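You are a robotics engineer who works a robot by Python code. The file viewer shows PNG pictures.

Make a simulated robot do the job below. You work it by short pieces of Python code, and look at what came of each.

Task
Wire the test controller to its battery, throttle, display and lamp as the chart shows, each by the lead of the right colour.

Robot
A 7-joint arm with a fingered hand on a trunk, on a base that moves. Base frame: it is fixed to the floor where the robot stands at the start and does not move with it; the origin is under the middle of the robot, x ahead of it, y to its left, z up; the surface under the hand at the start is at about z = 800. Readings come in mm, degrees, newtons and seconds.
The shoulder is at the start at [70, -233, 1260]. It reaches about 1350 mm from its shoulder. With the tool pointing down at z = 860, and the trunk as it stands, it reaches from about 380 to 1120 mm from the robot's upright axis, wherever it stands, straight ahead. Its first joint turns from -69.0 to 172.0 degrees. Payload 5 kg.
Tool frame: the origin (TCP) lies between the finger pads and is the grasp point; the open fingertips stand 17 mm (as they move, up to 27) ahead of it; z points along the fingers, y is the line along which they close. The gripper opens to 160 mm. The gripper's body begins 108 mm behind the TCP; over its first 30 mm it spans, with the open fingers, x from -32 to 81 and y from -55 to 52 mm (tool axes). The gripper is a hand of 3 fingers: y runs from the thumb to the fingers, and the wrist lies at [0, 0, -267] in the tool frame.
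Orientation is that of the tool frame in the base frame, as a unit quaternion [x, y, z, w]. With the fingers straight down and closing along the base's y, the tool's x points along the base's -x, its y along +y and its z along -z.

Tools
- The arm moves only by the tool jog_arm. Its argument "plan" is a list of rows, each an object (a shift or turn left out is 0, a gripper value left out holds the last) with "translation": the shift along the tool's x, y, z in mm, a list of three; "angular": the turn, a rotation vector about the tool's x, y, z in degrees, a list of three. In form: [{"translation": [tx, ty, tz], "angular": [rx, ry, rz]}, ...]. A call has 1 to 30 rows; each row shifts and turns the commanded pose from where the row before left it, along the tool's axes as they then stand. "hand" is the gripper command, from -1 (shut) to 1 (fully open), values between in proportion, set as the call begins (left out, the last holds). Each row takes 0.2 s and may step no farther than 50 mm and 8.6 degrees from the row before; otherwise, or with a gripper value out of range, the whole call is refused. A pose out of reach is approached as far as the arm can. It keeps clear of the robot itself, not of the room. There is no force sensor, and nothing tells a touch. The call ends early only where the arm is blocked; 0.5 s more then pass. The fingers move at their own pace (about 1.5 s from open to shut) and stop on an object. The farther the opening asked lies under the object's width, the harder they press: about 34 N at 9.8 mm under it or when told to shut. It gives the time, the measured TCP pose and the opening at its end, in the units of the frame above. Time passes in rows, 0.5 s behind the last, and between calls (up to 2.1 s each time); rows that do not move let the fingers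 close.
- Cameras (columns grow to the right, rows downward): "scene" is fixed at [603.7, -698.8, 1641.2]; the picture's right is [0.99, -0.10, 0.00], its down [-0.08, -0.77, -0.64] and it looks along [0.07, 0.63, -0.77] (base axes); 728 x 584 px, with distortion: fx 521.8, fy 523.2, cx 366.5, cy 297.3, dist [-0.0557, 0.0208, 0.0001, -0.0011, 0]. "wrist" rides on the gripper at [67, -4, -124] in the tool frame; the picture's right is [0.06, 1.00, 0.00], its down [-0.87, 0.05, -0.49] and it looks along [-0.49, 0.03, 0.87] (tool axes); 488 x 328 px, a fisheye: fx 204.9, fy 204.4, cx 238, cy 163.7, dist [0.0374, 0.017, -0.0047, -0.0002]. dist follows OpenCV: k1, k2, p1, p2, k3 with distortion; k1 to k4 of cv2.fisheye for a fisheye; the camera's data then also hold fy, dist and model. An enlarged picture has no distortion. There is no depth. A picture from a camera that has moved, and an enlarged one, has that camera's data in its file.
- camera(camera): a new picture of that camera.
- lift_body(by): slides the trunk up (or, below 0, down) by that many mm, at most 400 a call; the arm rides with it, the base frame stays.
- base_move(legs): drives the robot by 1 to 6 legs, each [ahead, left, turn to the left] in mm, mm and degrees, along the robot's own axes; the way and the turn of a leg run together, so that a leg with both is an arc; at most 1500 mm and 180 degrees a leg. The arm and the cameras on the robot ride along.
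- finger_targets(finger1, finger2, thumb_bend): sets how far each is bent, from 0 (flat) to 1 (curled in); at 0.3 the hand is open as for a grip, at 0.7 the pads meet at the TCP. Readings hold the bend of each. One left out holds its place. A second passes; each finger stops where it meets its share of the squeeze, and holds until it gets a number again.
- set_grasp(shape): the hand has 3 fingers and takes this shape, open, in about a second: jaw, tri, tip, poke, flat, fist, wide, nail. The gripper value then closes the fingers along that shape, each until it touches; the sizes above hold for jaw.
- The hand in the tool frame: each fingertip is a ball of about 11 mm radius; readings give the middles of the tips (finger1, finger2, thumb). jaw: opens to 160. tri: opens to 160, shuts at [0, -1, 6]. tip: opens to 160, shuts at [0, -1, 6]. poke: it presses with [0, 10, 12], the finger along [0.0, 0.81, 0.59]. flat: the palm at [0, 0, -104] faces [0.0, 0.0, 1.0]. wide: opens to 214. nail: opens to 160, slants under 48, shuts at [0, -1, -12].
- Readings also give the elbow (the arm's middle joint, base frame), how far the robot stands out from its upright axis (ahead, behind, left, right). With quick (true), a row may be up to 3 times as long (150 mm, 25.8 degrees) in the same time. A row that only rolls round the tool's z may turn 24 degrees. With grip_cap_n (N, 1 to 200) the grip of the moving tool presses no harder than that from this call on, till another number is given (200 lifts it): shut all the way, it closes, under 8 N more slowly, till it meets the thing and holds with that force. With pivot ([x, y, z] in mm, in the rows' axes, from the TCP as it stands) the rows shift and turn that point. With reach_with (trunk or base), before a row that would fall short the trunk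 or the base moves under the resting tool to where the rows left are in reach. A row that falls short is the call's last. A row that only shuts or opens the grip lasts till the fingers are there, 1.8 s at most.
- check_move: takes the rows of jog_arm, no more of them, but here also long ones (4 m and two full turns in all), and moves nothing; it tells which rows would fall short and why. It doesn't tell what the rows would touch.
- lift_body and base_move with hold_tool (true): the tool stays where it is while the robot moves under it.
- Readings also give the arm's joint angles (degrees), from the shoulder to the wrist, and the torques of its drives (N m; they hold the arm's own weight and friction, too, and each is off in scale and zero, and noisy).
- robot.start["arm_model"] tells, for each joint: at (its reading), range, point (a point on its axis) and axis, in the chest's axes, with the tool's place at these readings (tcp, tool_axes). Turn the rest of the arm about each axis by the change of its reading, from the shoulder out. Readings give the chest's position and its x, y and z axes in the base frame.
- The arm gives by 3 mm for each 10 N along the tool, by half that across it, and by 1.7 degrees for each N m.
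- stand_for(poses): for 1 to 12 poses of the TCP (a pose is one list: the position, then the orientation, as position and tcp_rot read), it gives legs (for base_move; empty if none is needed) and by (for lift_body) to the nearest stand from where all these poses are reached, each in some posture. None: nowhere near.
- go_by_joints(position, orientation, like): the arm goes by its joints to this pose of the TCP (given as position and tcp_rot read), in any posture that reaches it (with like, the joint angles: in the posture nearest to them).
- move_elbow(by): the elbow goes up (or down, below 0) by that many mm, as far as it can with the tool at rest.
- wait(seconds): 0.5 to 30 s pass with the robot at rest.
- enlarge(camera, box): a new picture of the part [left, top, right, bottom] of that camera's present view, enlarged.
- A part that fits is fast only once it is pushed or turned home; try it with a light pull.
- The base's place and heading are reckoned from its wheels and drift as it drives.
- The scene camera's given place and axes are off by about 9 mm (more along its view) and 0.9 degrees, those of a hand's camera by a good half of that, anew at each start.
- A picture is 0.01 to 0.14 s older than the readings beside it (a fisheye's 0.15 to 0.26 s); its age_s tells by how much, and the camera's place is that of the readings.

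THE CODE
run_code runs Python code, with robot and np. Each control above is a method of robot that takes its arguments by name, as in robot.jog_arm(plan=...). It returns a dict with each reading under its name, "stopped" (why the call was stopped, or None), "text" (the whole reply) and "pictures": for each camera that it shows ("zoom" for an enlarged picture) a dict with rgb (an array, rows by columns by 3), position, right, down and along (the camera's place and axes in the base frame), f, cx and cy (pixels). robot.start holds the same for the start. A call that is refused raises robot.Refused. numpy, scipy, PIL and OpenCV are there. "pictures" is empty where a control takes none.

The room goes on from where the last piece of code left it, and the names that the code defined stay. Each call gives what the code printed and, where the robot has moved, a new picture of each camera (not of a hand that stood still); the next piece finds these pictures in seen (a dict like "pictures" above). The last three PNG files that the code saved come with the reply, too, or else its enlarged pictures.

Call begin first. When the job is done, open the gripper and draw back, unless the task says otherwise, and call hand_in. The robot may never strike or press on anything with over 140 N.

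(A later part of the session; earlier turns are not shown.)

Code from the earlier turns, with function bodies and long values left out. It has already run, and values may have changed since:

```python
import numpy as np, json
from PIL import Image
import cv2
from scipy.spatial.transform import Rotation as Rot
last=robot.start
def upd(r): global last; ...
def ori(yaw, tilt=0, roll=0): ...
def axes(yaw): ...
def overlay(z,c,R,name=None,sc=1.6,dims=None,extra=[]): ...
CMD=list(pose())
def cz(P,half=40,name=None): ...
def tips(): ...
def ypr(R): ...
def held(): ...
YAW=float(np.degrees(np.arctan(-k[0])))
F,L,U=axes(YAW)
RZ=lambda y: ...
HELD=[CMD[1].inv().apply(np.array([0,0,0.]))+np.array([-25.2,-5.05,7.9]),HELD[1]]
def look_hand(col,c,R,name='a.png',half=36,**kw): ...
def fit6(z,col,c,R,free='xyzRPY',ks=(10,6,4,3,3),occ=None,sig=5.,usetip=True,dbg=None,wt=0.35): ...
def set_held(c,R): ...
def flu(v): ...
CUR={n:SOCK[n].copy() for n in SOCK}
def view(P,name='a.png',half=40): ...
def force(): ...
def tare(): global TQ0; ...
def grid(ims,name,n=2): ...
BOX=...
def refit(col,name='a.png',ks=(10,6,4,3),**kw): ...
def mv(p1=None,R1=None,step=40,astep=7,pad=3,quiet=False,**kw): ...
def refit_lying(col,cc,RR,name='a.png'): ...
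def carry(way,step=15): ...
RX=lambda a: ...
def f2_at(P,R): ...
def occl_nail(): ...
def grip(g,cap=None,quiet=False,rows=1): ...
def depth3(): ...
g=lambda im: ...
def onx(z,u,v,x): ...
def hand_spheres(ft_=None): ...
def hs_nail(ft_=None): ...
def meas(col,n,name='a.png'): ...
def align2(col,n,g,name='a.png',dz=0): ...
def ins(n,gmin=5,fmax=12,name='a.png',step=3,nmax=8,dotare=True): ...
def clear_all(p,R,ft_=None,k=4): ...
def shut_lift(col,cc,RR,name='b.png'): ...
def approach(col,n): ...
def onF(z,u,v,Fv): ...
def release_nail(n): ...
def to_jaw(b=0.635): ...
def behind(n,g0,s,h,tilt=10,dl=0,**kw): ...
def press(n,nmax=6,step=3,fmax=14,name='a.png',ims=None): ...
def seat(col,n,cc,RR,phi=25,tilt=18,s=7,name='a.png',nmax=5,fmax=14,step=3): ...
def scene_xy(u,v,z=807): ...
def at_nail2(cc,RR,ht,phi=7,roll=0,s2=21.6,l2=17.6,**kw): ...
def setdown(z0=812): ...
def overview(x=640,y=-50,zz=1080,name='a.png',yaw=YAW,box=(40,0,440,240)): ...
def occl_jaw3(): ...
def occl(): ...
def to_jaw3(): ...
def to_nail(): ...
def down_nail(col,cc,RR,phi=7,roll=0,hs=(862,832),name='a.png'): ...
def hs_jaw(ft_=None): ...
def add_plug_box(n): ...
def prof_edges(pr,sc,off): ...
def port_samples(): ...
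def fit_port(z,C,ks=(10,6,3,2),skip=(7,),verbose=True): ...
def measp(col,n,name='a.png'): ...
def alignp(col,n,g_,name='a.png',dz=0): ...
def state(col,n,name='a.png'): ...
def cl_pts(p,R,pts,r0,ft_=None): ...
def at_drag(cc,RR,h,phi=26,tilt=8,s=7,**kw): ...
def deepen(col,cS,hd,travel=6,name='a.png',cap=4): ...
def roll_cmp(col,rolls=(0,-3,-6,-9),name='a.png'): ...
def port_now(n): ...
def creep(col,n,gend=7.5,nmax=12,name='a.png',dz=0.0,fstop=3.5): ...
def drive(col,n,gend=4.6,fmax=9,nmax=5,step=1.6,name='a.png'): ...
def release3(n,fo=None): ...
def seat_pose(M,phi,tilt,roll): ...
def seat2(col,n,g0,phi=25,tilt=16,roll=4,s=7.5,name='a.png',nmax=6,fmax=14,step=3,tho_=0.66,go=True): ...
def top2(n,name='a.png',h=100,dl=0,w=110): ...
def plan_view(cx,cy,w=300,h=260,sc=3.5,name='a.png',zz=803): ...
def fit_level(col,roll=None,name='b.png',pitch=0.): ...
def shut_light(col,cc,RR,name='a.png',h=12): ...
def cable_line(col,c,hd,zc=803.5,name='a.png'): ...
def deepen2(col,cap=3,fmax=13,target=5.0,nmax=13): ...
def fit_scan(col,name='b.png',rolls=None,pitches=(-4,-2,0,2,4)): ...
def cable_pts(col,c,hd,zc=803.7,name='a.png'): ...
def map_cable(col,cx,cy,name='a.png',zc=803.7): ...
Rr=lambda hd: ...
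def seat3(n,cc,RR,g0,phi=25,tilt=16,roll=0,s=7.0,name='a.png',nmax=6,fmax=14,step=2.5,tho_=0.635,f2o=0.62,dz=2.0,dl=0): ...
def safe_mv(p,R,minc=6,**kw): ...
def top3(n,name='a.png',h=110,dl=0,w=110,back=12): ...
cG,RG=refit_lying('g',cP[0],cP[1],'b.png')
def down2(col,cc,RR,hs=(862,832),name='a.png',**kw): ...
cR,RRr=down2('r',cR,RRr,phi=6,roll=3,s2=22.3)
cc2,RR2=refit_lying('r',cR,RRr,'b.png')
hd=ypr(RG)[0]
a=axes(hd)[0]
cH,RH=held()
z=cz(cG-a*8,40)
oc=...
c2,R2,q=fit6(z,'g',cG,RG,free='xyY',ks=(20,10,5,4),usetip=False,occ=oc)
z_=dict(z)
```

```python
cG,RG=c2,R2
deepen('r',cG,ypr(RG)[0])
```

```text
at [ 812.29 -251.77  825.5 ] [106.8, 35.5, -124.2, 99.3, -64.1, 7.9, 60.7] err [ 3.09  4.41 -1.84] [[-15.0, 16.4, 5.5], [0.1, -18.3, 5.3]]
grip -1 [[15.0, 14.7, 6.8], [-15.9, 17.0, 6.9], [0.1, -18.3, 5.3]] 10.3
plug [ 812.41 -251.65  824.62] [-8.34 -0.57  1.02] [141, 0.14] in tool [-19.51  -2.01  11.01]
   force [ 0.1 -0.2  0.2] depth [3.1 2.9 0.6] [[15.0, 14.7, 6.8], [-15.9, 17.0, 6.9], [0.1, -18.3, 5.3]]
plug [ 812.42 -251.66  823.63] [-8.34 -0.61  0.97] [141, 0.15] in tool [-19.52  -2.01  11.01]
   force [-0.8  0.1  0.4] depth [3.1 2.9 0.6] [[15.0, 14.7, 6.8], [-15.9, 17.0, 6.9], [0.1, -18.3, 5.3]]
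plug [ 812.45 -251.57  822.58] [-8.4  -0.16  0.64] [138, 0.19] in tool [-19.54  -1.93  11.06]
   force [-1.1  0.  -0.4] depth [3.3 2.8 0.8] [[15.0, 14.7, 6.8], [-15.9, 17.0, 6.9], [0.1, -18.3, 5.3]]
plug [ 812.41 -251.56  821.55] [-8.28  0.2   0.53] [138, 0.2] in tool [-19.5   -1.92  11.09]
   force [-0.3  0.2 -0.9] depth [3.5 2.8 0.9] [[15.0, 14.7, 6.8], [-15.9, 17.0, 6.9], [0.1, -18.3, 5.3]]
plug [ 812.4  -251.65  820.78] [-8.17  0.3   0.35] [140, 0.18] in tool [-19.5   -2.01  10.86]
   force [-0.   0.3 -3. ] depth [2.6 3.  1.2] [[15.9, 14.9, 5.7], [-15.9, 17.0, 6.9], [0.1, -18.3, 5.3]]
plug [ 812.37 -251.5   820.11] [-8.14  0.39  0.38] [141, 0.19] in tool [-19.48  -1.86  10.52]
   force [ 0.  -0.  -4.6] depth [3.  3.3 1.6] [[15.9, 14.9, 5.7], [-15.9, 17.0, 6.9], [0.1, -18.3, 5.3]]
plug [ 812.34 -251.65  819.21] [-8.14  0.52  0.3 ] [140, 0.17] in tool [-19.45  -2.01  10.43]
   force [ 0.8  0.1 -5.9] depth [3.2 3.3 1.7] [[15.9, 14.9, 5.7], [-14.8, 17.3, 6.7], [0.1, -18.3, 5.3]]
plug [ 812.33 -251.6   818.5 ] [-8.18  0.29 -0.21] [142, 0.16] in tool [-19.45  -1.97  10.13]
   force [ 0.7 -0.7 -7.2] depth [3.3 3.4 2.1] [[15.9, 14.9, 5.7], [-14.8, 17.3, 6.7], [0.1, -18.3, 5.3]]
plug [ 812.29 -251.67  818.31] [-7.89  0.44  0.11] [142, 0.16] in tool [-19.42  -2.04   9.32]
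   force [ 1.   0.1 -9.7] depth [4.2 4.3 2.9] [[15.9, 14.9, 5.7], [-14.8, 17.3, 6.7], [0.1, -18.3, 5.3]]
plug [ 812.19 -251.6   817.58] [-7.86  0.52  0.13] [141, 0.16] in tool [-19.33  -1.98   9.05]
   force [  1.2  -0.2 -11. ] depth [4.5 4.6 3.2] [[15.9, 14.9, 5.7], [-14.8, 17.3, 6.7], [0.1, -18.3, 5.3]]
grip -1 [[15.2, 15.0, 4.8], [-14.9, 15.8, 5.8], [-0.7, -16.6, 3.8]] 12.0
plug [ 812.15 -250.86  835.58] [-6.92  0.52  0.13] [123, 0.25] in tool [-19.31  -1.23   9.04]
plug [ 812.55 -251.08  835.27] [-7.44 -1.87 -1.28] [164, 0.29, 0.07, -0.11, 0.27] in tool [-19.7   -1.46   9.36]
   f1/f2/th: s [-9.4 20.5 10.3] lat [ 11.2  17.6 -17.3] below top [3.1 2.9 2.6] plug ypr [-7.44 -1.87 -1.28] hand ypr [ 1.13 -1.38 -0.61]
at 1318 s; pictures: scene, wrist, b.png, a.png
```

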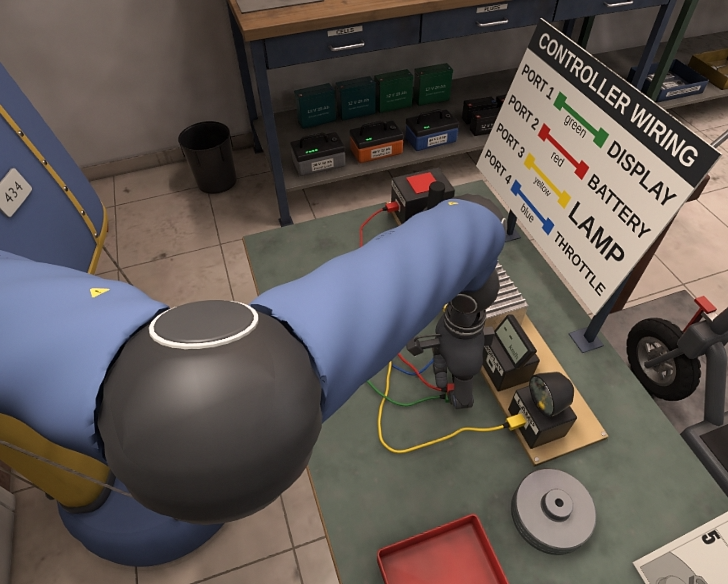

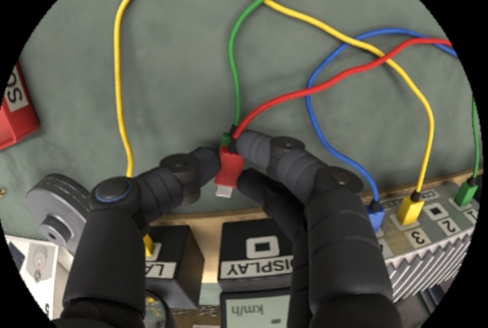

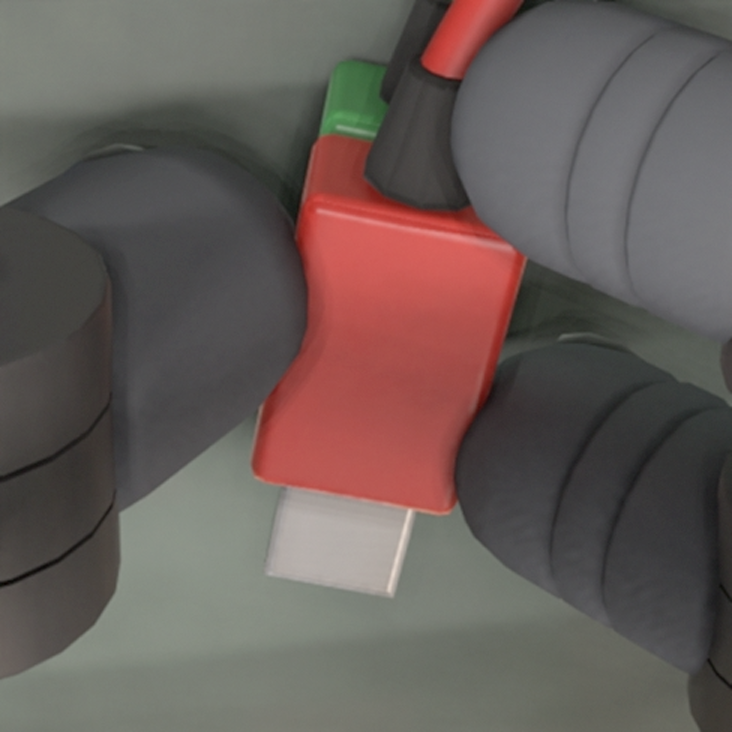

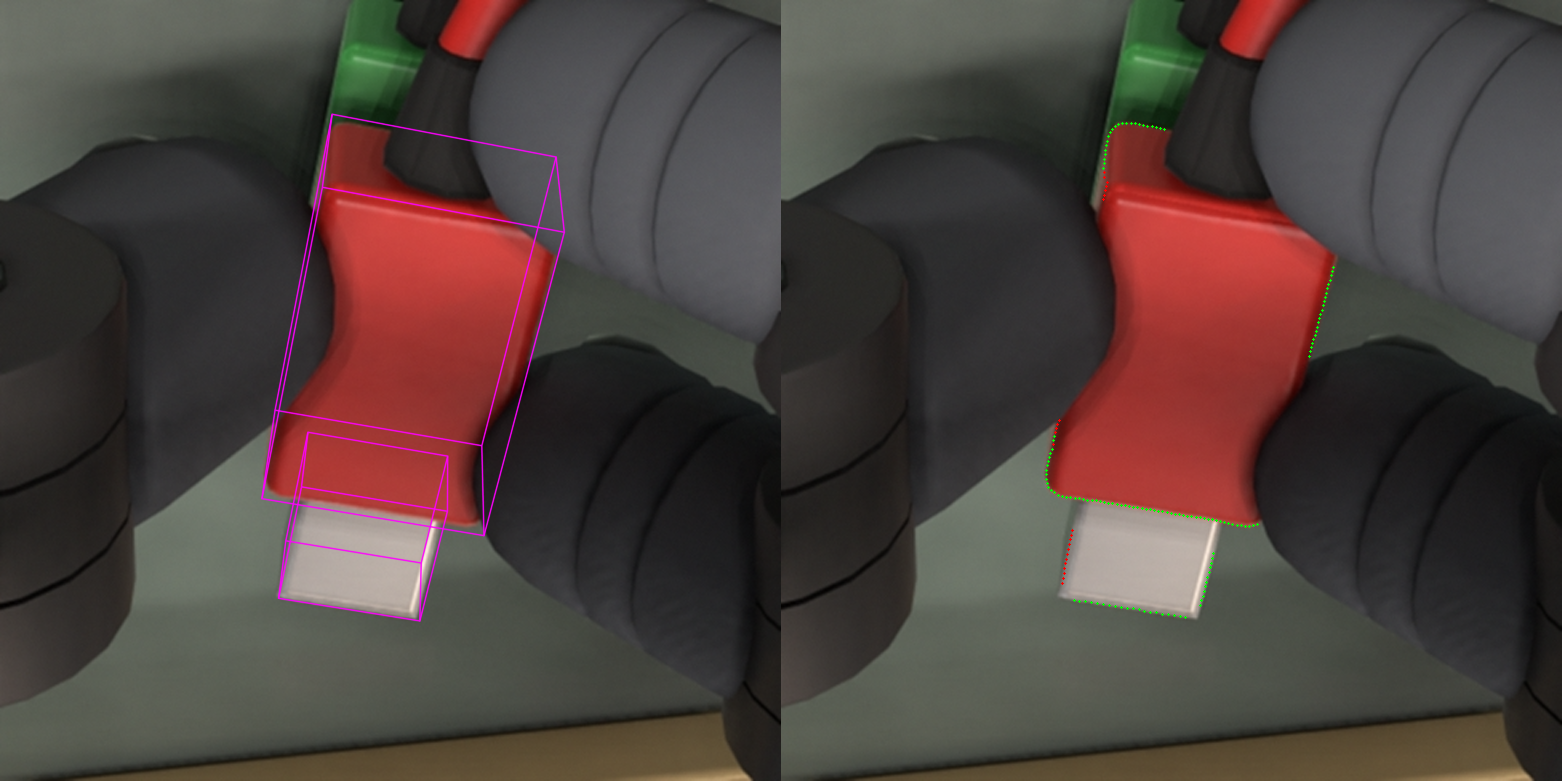

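```python
fit_scan('r',None or 'c.png',rolls=(2,0,-2,-4),pitches=(-2,0,2))
hd=ypr(RG)[0]; a=axes(hd)[0]; c=np.r_[cG[:2],0]-a*1.5
carry([(c+U*824.5,RZ(hd)*RX(1.0))],step=5); tare()
for i in range(8):
    mv(CMD[0]-[0,0,1.0],quiet=True); fo=force()
    if fo[2]<-2.5: break
print(held()[0],fo.round(1))
grip(-1,cap=4,rows=3)
for i in range(7):
    mv(CMD[0]-[0,0,1.0],quiet=True); fo=force()
    c_,R_,_z=look_hand('r',*held(),name=None,half=40,usetip=False,ks=(8,5,4,3),sig=3); set_held(c_,R_)
    t=R_.inv().apply(tips()-c_); dep=6.5-t[:,2]
    print('   force',fo.round(1),'depth',dep.round(1),last['fingertips'])
    if fo[2]<-14 or dep[1:].mean()>5.6: break
view(c_+R_.apply([-10,0,0]),'b.png')
grip(-1,cap=14,rows=3)
mv(CMD[0]+[0,0,20],step=5,quiet=True)
refit('r','a.png',ks=(25,15,8,4,3)); depth3()
```

```text
pitch -2 [0.69, 0.61, 0.27, 0.49]
pitch 0 [0.8, 0.47, 0.42, 0.63]
pitch 2 [1.02, 0.34, 0.6, 0.69]
roll -2 pitch -2 [164, 0.27, -0.15, 0.04, 0.18]
   f1/f2/th: s [-9.6 20.2 10.3] lat [ 10.9  17.6 -17.4] below top [1.7 2.2 2.3] plug ypr [-7.92 -3.48 -2.37] hand ypr [ 1.13 -1.38 -0.61]
at [ 812.29 -251.77  824.5 ] [106.0, 36.9, -123.4, 97.2, -63.1, 12.8, 57.7] err [ 2.22  6.02 -0.39] [[-14.9, 17.1, 6.1], [0.4, -15.9, 5.3]]
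[ 812.29 -251.77  819.5 ] [ 0.8 -1.1 -3.6]
grip -1 [[15.6, 15.2, 6.4], [-14.9, 17.1, 6.1], [0.4, -17.4, 4.0]] 12.3
plug [ 810.94 -251.45  820.98] [-6.    5.58  2.82] [122, 0.21] in tool [-18.55  -1.14   7.07]
   force [ 0.5 -0.5 -6.8] depth [8.1 7.  6.4] [[15.6, 15.2, 6.4], [-14.7, 16.9, 7.2], [0.1, -16.7, 5.8]]
grip -1 [[15.6, 15.2, 6.4], [-14.9, 17.3, 6.3], [0.7, -15.9, 4.2]] 11.2
plug [ 810.78 -250.96  840.99] [-4.65  5.51  2.95] [115, 0.31] in tool [-18.39  -0.65   7.08]
plug [ 812.12 -251.75  839.78] [-7.41 -0.47 -1.33] [157, 0.26, 0.07, -0.05, 0.25] in tool [-19.75  -1.53   8.21]
   f1/f2/th: s [-9.3 20.6 10.1] lat [ 11.   16.9 -17.6] below top [2.2 4.6 3. ] plug ypr [-7.41 -0.47 -1.33] hand ypr [1.26 1.52 3.26]
at 1328 s; pictures: scene, wrist, c.png, b.png, a.png
```

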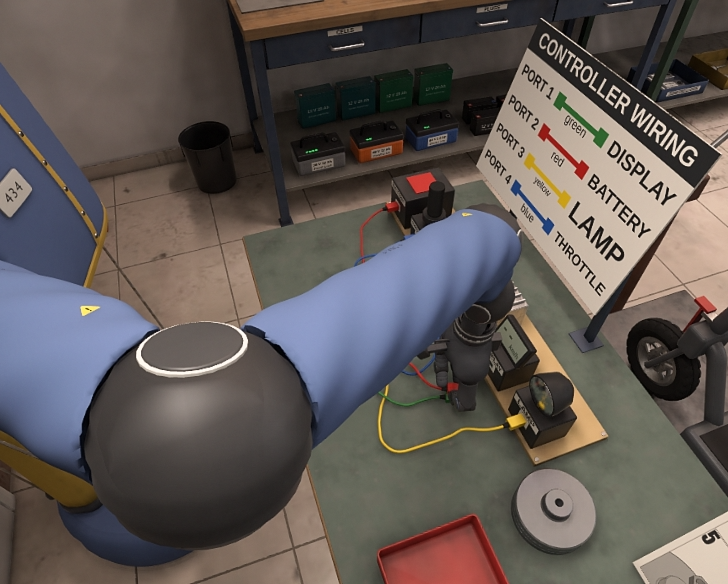

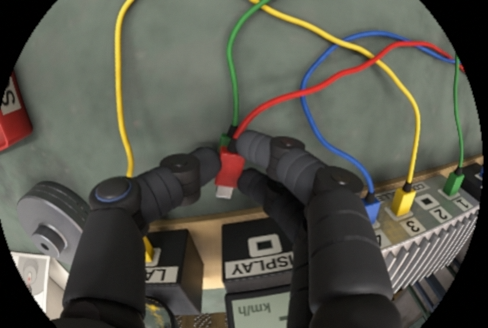

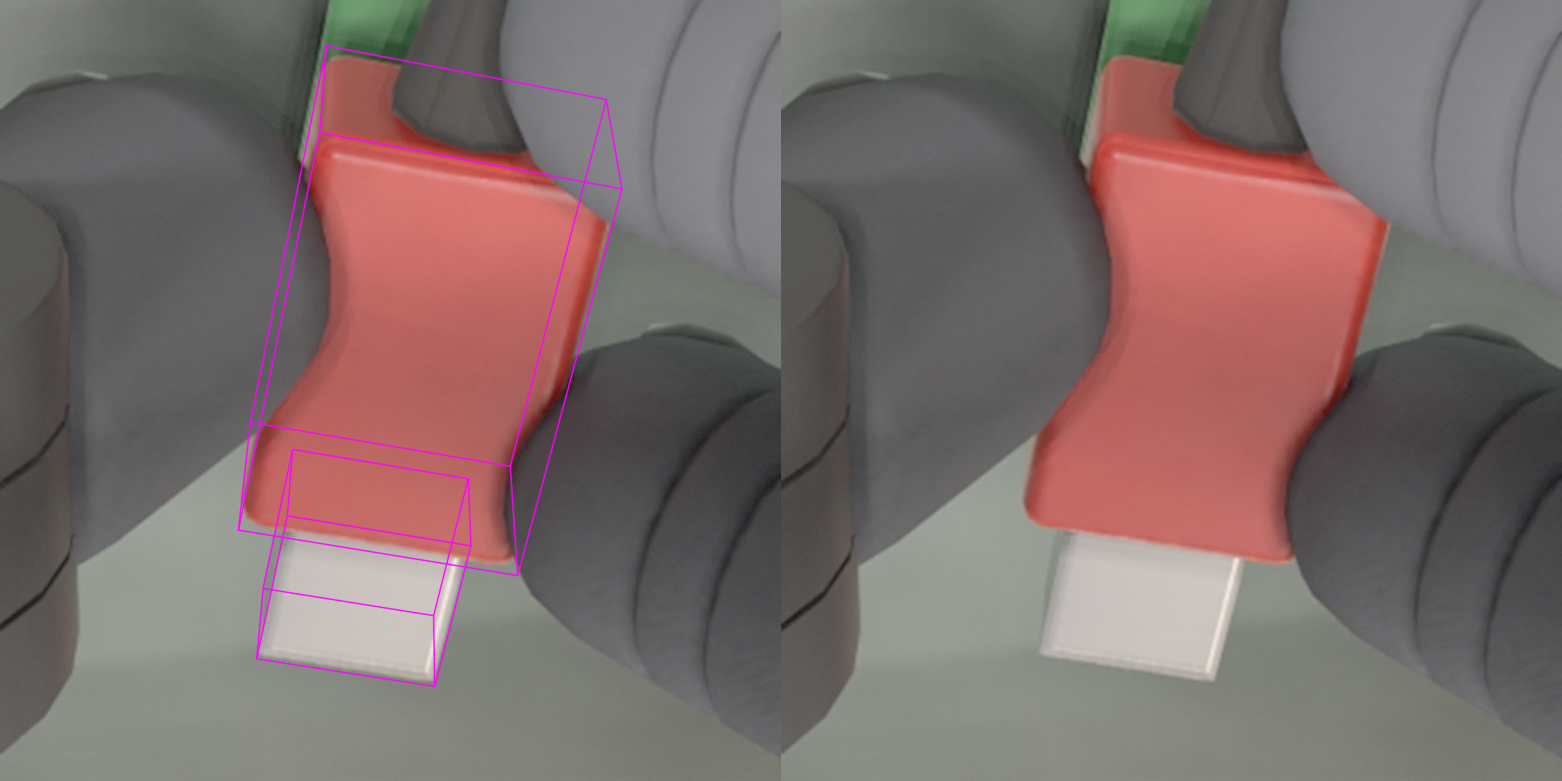

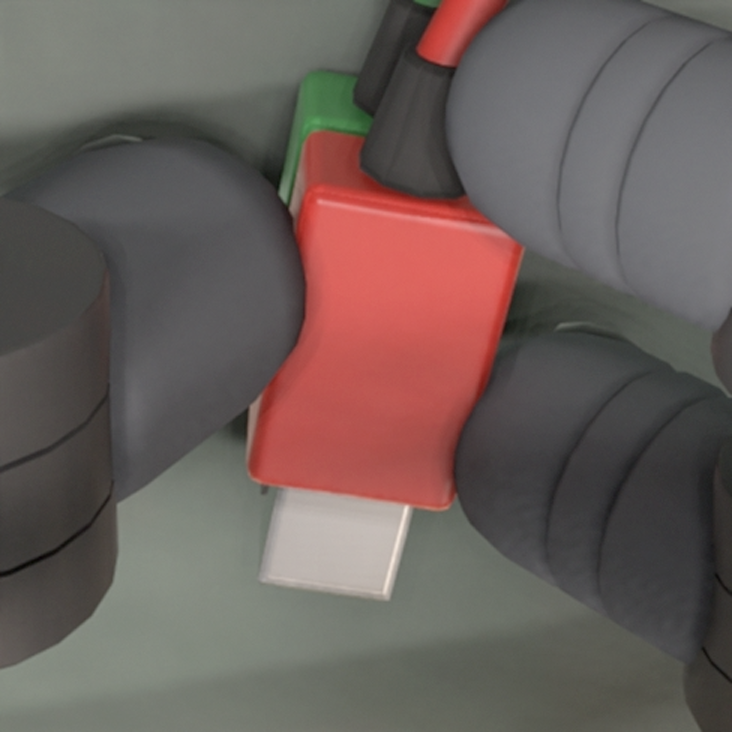

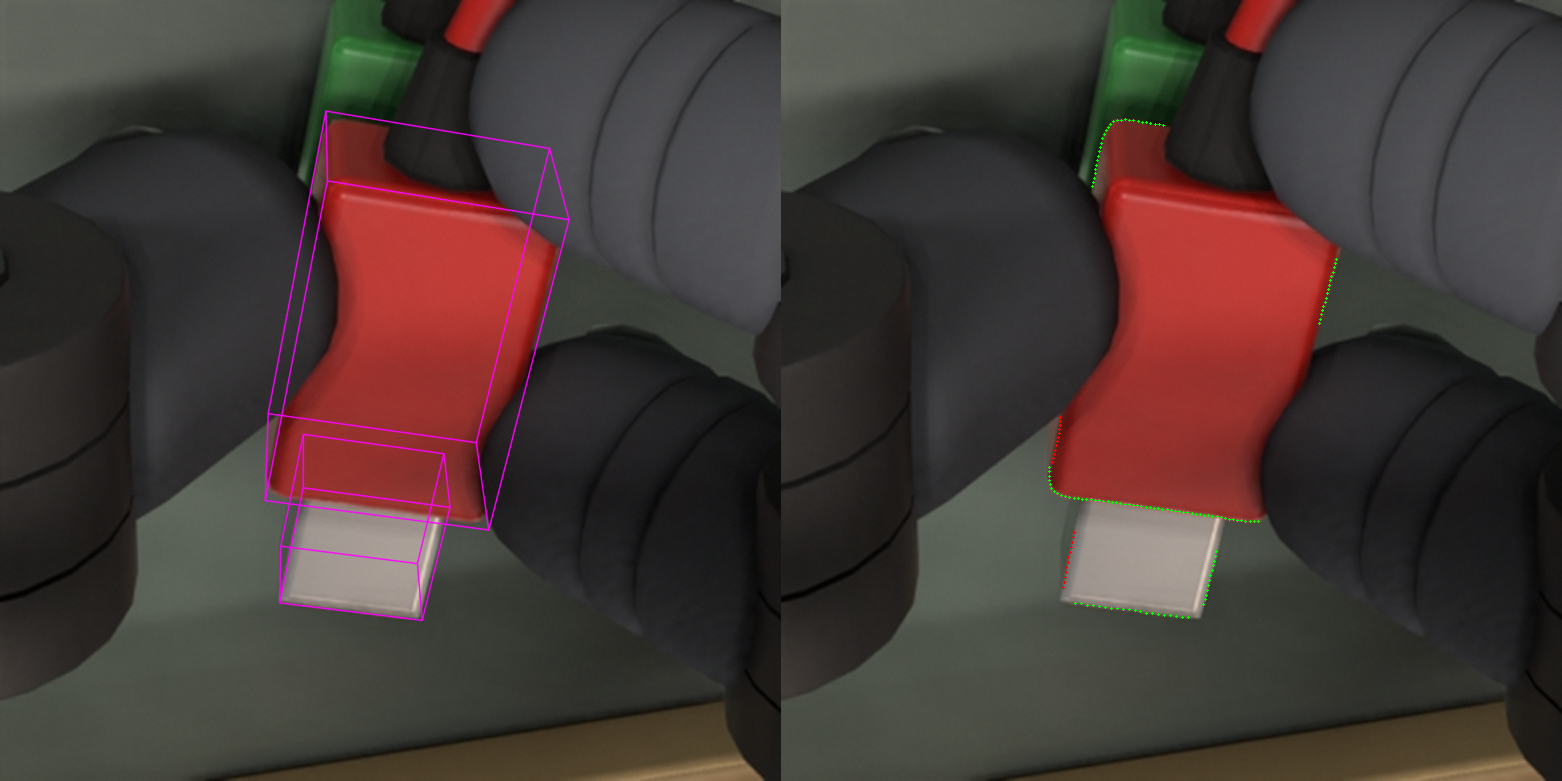

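```python
fit_scan('r','a.png',rolls=(-2,-3,-4,-5,-6,-7,-8),pitches=(-4,-3,-2,-1,0))
C2=(CUR['1']+CUR['3'])/2; print(flu(CUR['1']),flu(CUR['2']),flu(CUR['3']),flu(C2))
for gp in (28,16,10,7,4):
    Rt=RZ(YAW)*HELD[1].inv(); p=C2-F*gp-Rt.apply(HELD[0]); print(gp,clear_all(p,Rt,k=6))
print(len(BOX),BOX[-1])
```

```text
pitch -4 [0.57, 0.68, 0.28, 0.35, 0.32, 0.43, 0.49]
pitch -3 [0.27, 0.32, 0.2, 0.23, 0.37, 0.6, 0.5]
pitch -2 [0.59, 0.48, 0.25, 0.31, 0.59, 0.68, 0.7]
pitch -1 [0.62, 0.46, 0.35, 0.43, 0.66, 0.72, 0.88]
pitch 0 [0.56, 0.33, 0.3, 0.57, 0.67, 0.73, 0.9]
roll -4 pitch -3 [157, 0.2, 0.01, 0.0, 0.2]
   f1/f2/th: s [-9.4 20.4 10.1] lat [ 10.9  16.9 -17.6] below top [2.  4.6 2.8] plug ypr [-7.57 -1.01 -1.  ] hand ypr [1.26 1.52 3.26]
[ 798.41 -167.8   852.35] [ 799.68 -210.66  852.74] [ 800.15 -258.53  854.23] [ 799.28 -213.16  853.29]
28 [(4.6, 14, 15), (8.6, 1, 13), (9.0, 13, 15), (11.3, 15, 15), (11.4, 2, 13), (13.9, 0, 13)]
16 [(2.2, 1, 13), (3.4, 14, 15), (7.3, 2, 13), (7.6, 0, 13), (8.2, 13, 15), (10.3, 15, 15)]
10 [(1.7, 1, 13), (3.4, 14, 15), (5.6, 15, 0), (6.4, 14, 0), (6.5, 13, 0), (6.8, 0, 13)]
7 [(1.7, 1, 13), (2.6, 15, 0), (3.4, 14, 0), (3.4, 14, 15), (3.5, 13, 0), (4.3, 5, 1)]
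4 [(-0.4, 15, 0), (0.4, 14, 0), (0.5, 13, 0), (1.7, 1, 13), (1.9, 5, 1), (2.6, 3, 0)]
16 ((np.float64(769.408462954491), np.float64(-176.79953669272672), np.float64(845.3511884535866)), (np.float64(798.408462954491), np.float64(-158.79953669272672), np.float64(858.8511884535866)))
at 1328 s; pictures: a.png
```

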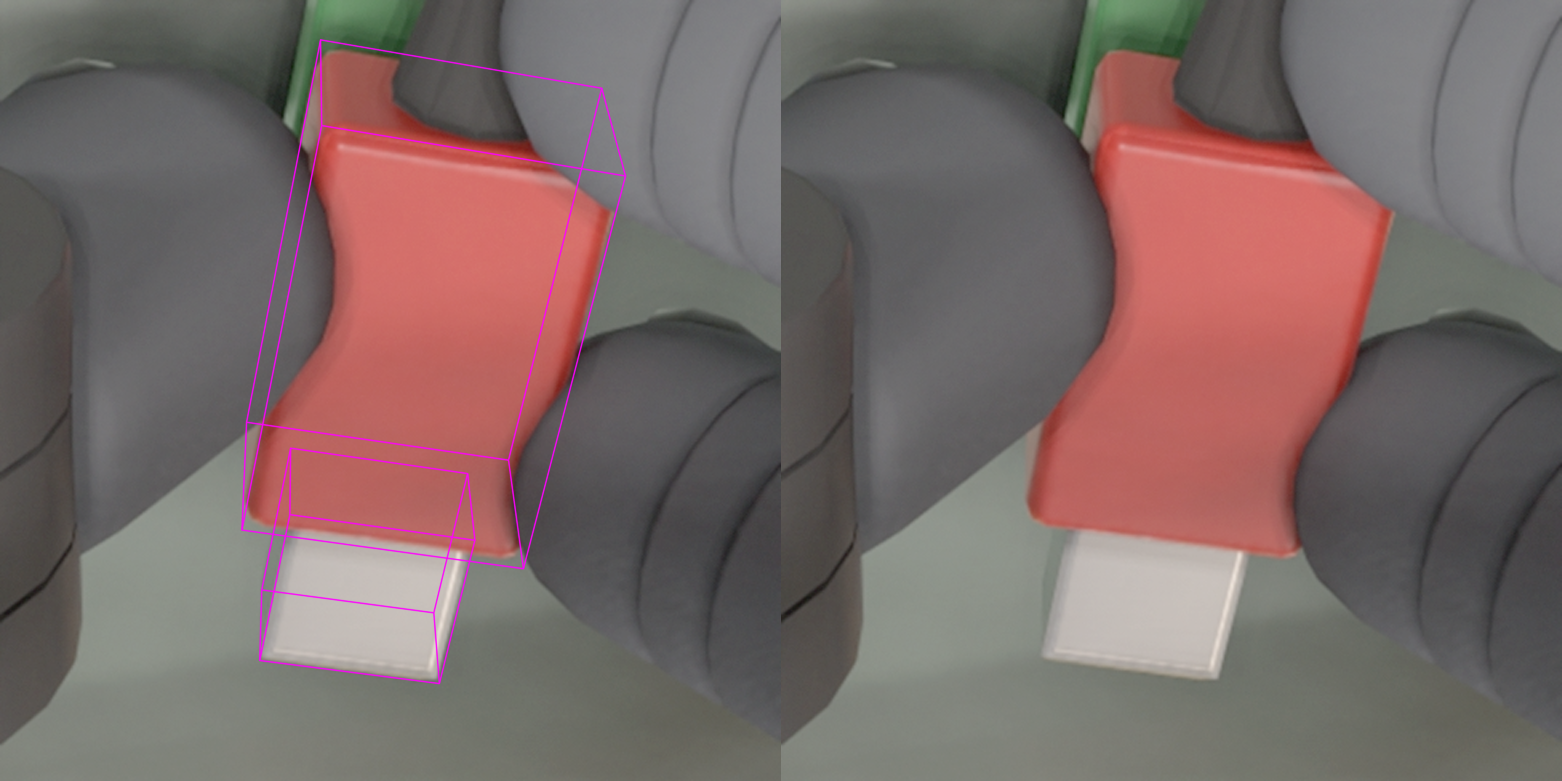

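```python
cH,RH=held(); yh=ypr(CMD[1]*ori(0,0).inv())[0]
Rh=RZ(yh-0.4)*RX(1.0)*ori(0,0); 
Rp=Rh*HELD[1]; print(ypr(Rp))
c=np.r_[cG[:2],0]-a*1.5-axes(hd)[1]*0.7
carry([(c+U*826.0,Rp)],step=5); tare()
def lvl_fit():
    cH,RH=held(); z=cz(cH+RH.apply([-8,0,0]),32); res=[]
    for r0 in (1,0,-1.5,-3):
        cc,RR,q=fit6(z,'r',cH,RZ(ypr(RH)[0])*RX(r0),free='xyzY',ks=(12,6,4,3),occ=occl(),usetip=True,wt=0.3); res.append((q[1],r0,cc,RR,q))
    _,r0,cc,RR,q=min(res,key=lambda t:t[0]); return cc,RR,q,r0,z
for i in range(9):
    mv(CMD[0]-[0,0,1.0],quiet=True); fo=force()
    if fo[2]<-2.5: break
print(held()[0],fo.round(1))
grip(-1,cap=4,rows=3); ims=[]
for i in range(6):
    mv(CMD[0]-[0,0,1.0],quiet=True); fo=force()
    cc,RR,q,r0,z=lvl_fit(); set_held(cc,RR); ims.append(cv2.resize(g(z['rgb']),(488,488)))
    t=RR.inv().apply(tips()-cc); dep=6.5-t[:,2]
    print('   force',fo.round(1),'z',cc[2].round(1),'roll',r0,q,'in tool',HELD[0].round(1),'depth',dep.round(1))
    if fo[2]<-13.5 or HELD[0][2]<7.0: break
grid(ims,'a.png',3)
```

```text
[-7.87 -2.86 -3.  ]
at [ 812.19 -252.47  826.  ] [106.5, 36.2, -124.0, 98.5, -63.5, 10.1, 59.8] err [ 2.47  5.76 -2.73] [[-14.9, 16.4, 7.9], [0.7, -15.9, 4.2]]
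[ 812.19 -252.47  822.  ] [ 0.1  0.4 -3. ]
grip -1 [[14.4, 13.8, 6.1], [-14.4, 17.1, 6.3], [-0.1, -17.9, 5.2]] 11.5
   force [ 0.4  0.7 -3.5] z 820.3 roll 0 [174, 0.3, 0.08, 0.01, 0.19] in tool [-19.8  -1.9   8.9] depth [3.1 4.8 3.1]
   force [ 1.1  0.6 -5.7] z 819.5 roll 0 [175, 0.3, 0.08, 0.03, 0.17] in tool [-19.8  -1.9   8.7] depth [3.3 5.  3.3]
   force [ 0.1 -0.1 -7.8] z 819.1 roll 1 [176, 0.28, 0.08, -0.03, 0.21] in tool [-19.9  -1.8   8.1] depth [5.1 5.9 3.6]
   force [  0.4   0.4 -10.6] z 819.0 roll 0 [172, 0.27, 0.09, 0.02, 0.18] in tool [-20.1  -1.9   7.2] depth [4.2 5.8 4.8]
   force [ 1.  -0.4 -9.5] z 818.5 roll 1 [175, 0.31, 0.08, 0.03, 0.15] in tool [-20.2  -1.7   6.7] depth [4.9 6.5 4.9]
at 1338 s; pictures: scene, wrist, a.png
```

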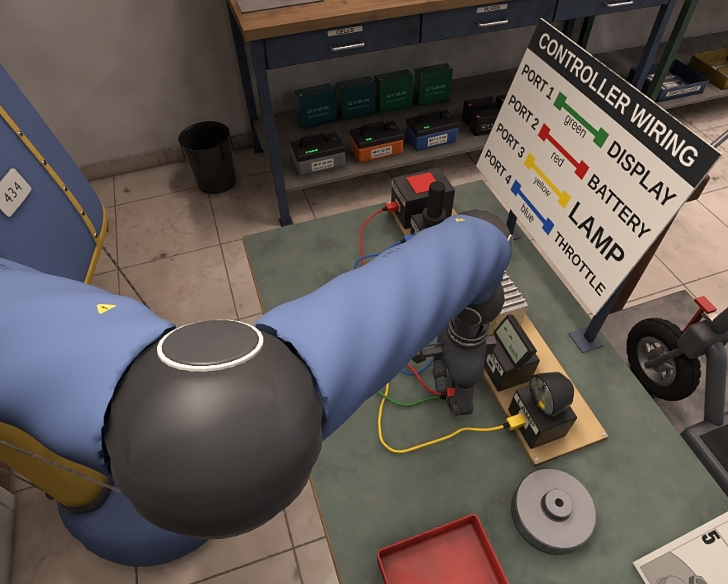

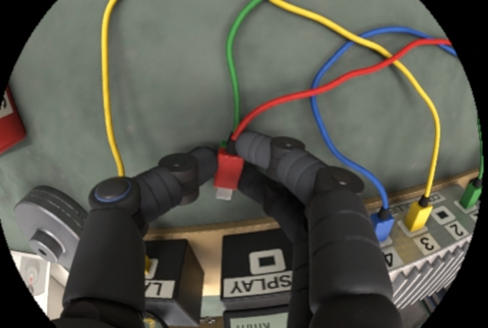

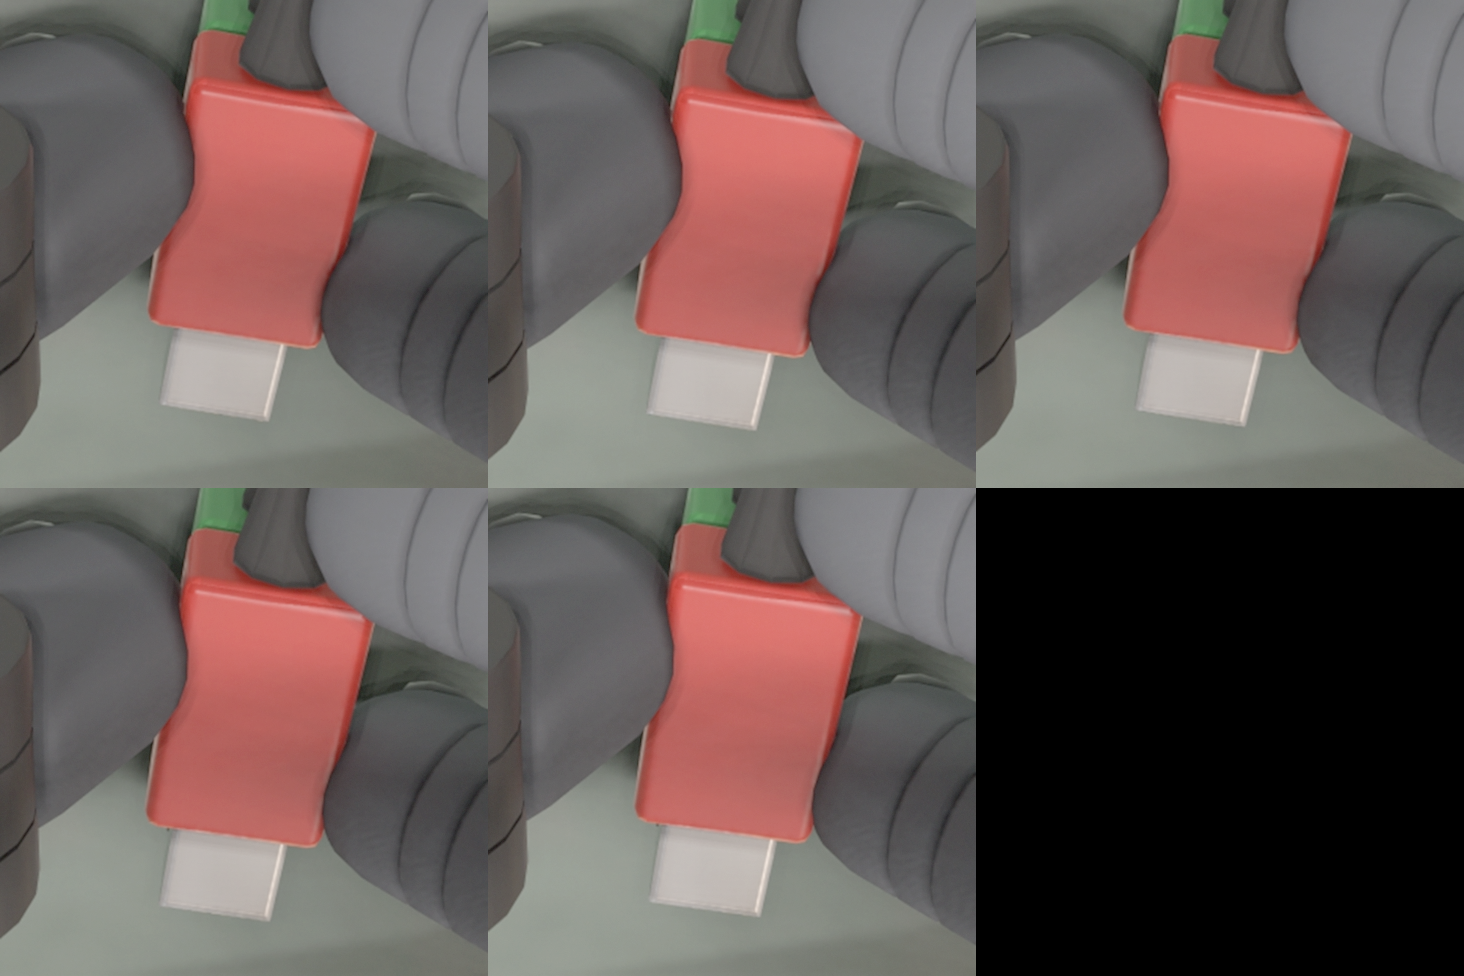

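```python
grip(-1,cap=14,rows=3)
mv(CMD[0]+[0,0,24],step=5,quiet=True)
refit('r',None,ks=(25,15,8,4,3)); fit_scan('r','a.png',rolls=(1,0,-1,-2,-3,-4,-5),pitches=(-4,-3,-2,-1,0,1))
for gp in (28,16,10,7,4):
    Rt=RZ(YAW)*HELD[1].inv(); p=C2-F*gp-Rt.apply(HELD[0]); print(gp,clear_all(p,Rt,k=6))
```

```text
grip -1 [[14.3, 14.2, 5.2], [-14.9, 15.7, 5.5], [0.0, -16.3, 5.1]] 11.1
plug [ 812.7  -251.97  842.47] [-5.19 -0.02  1.  ] [124, 0.55] in tool [-20.36  -1.04   6.74]
plug [ 812.54 -252.43  843.33] [-6.1  -3.56 -2.39] [166, 0.34, 0.09, -0.06, 0.27] in tool [-20.19  -1.48   5.88]
pitch -4 [0.9, 0.69, 0.47, 0.57, 0.4, 0.37, 0.48]
pitch -3 [1.04, 0.88, 0.58, 0.62, 0.33, 0.39, 0.52]
pitch -2 [1.12, 0.91, 0.69, 0.5, 0.28, 0.47, 0.56]
pitch -1 [0.91, 0.78, 0.59, 0.38, 0.3, 0.45, 0.62]
pitch 0 [0.91, 0.68, 0.59, 0.33, 0.29, 0.44, 0.56]
pitch 1 [0.91, 0.62, 0.54, 0.45, 0.41, 0.44, 0.54]
roll -3 pitch -2 [169, 0.28, 0.4, -0.06, 0.3]
   f1/f2/th: s [-8.7 21.   9.8] lat [ 10.9  18.2 -17.1] below top [4.7 5.1 5.7] plug ypr [-5.88 -1.87 -2.01] hand ypr [0.86 0.   1.  ]
28 [(2.3, 14, 15), (7.6, 13, 15), (8.3, 15, 15), (9.0, 1, 13), (11.2, 2, 13), (14.4, 0, 13)]
16 [(1.1, 14, 15), (1.8, 1, 13), (6.0, 2, 13), (6.8, 13, 15), (7.3, 15, 15), (8.2, 0, 13)]
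10 [(1.0, 1, 13), (1.1, 14, 15), (5.0, 15, 0), (5.7, 2, 13), (5.9, 13, 0), (5.9, 14, 0)]
7 [(1.0, 1, 13), (1.1, 14, 15), (2.0, 15, 0), (2.9, 13, 0), (2.9, 14, 0), (3.9, 16, 0)]
4 [(-1.0, 15, 0), (-0.1, 13, 0), (-0.1, 14, 0), (1.0, 1, 13), (1.1, 14, 15), (1.2, 16, 0)]
at 1341 s; pictures: scene, wrist, a.png
```

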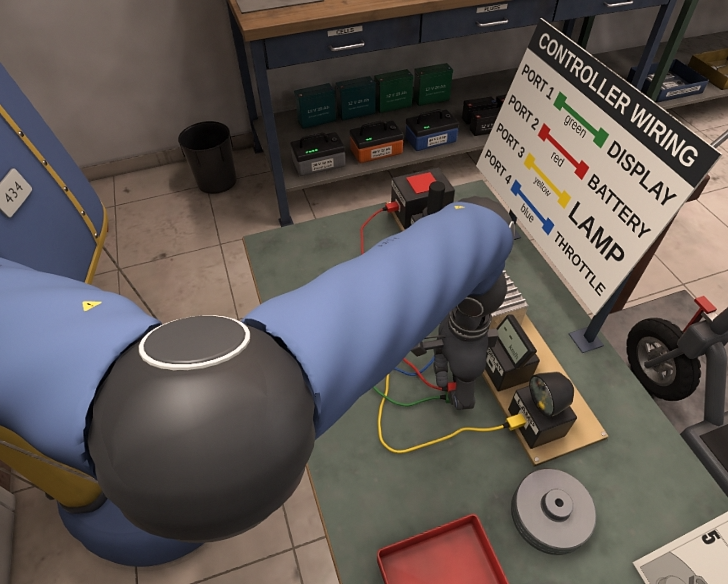

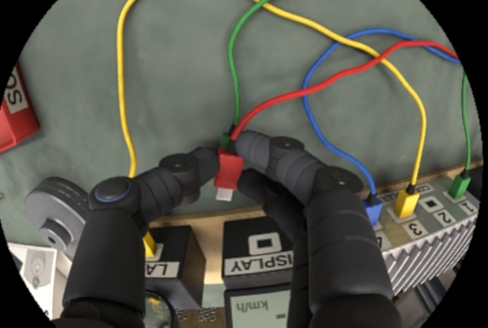

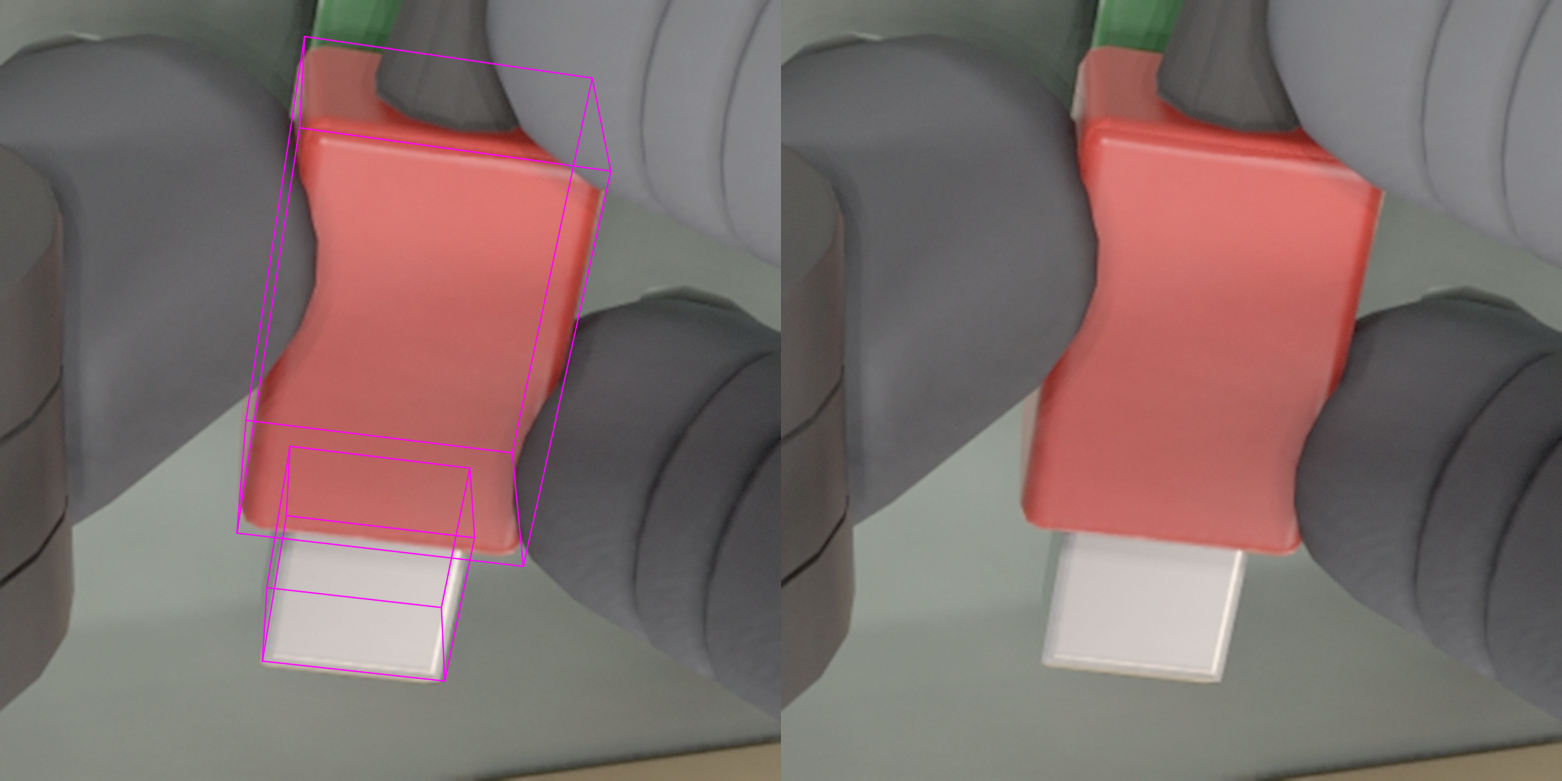

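```python
fit_level('r',roll=-3.3,name='b.png',pitch=-4.0)
yh=ypr(CMD[1]*ori(0,0).inv())[0]
Rh=RZ(yh-1.5)*Rot.from_euler('y',-3.0,degrees=True)*RX(0.5)*ori(0,0); Rp=Rh*HELD[1]; print(ypr(Rp))
carry([(c+U*829.0,Rp)],step=5); tare()
for i in range(9):
    mv(CMD[0]-[0,0,1.0],quiet=True); fo=force()
    if fo[2]<-2.0: break
print(held()[0],fo.round(1))
grip(-1,cap=4,rows=3); ims=[]
for i in range(6):
    mv(CMD[0]-[0,0,1.0],quiet=True); fo=force()
    cH,RH=held(); z=cz(cH+RH.apply([-8,0,0]),32)
    cc,RR,q=fit6(z,'r',cH,RH,free='xyzPY',ks=(12,6,4,3),occ=occl(),usetip=True,wt=0.4); set_held(cc,RR); ims.append(cv2.resize(g(z['rgb']),(488,488)))
    t=RR.inv().apply(tips()-cc); dep=6.5-t[:,2]
    print('   force',fo.round(1),'z',cc[2].round(1),ypr(RR),q,'in tool',HELD[0].round(1),'depth',dep.round(1))
    if fo[2]<-8.5 or ypr(RR)[1]>-0.7: break
grid(ims,'a.png',3)
```

```text
-3.3 [167, 0.36, 0.09, -0.08, 0.28] [-20.32  -1.5    6.06] -6.89
roll -3.3
   f1/f2/th: s [-8.8 20.8  9.7] lat [ 10.7  18.2 -17.2] below top [3.4 4.8 5.2] plug ypr [-6.1  -3.89 -2.29] hand ypr [0.86 0.   1.  ]
[-7.6  -6.93 -2.43]
at [ 812.19 -252.47  829.  ] [106.5, 36.8, -123.9, 100.6, -62.8, 6.3, 62.6] err [ 2.8   6.09 -0.2 ] [[-15.3, 17.5, 5.9], [0.0, -16.3, 5.1]]
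[ 812.19 -252.47  825.  ] [-0.1 -0.3 -3.4]
grip -1 [[15.0, 13.7, 6.2], [-15.2, 17.0, 7.0], [-0.1, -17.7, 5.2]] 10.7
   force [ 0.  -0.4 -4.3] z 822.6 [-8.02 -5.15 -2.38] [173, 0.59, -0.14, 0.13, 0.1] in tool [-20.9  -2.1   7.5] depth [3.1 4.6 4.5]
   force [-0.4 -0.6 -4.9] z 822.0 [-8.3  -5.28 -2.36] [173, 0.67, -0.12, 0.16, 0.1] in tool [-20.8  -2.    7.1] depth [3.4 5.  4.9]
   force [-0.4 -0.6 -4.9] z 821.0 [-8.33 -5.33 -2.35] [173, 0.64, -0.13, 0.16, 0.09] in tool [-20.8  -2.    7.1] depth [3.4 5.  4.9]
   force [-0.9 -0.2 -6.7] z 819.6 [-8.14 -3.35 -2.37] [175, 0.69, -0.21, 0.13, 0.11] in tool [-20.8  -2.    7.4] depth [4.1 5.  5.2]
   force [-1.3  1.3 -7.8] z 818.9 [-8.08 -3.22 -2.37] [175, 0.68, -0.22, 0.14, 0.11] in tool [-20.9  -2.    7.2] depth [4.4 5.3 5.5]
   force [-0.1  0.1 -2.1] z 822.1 [-8.13 -1.53 -2.37] [165, 0.62, -0.1, 0.17, 0.07] in tool [-21.   -1.7   3. ] depth [9.7 9.6 8.7]
at 1352 s; pictures: scene, wrist, b.png, a.png
```

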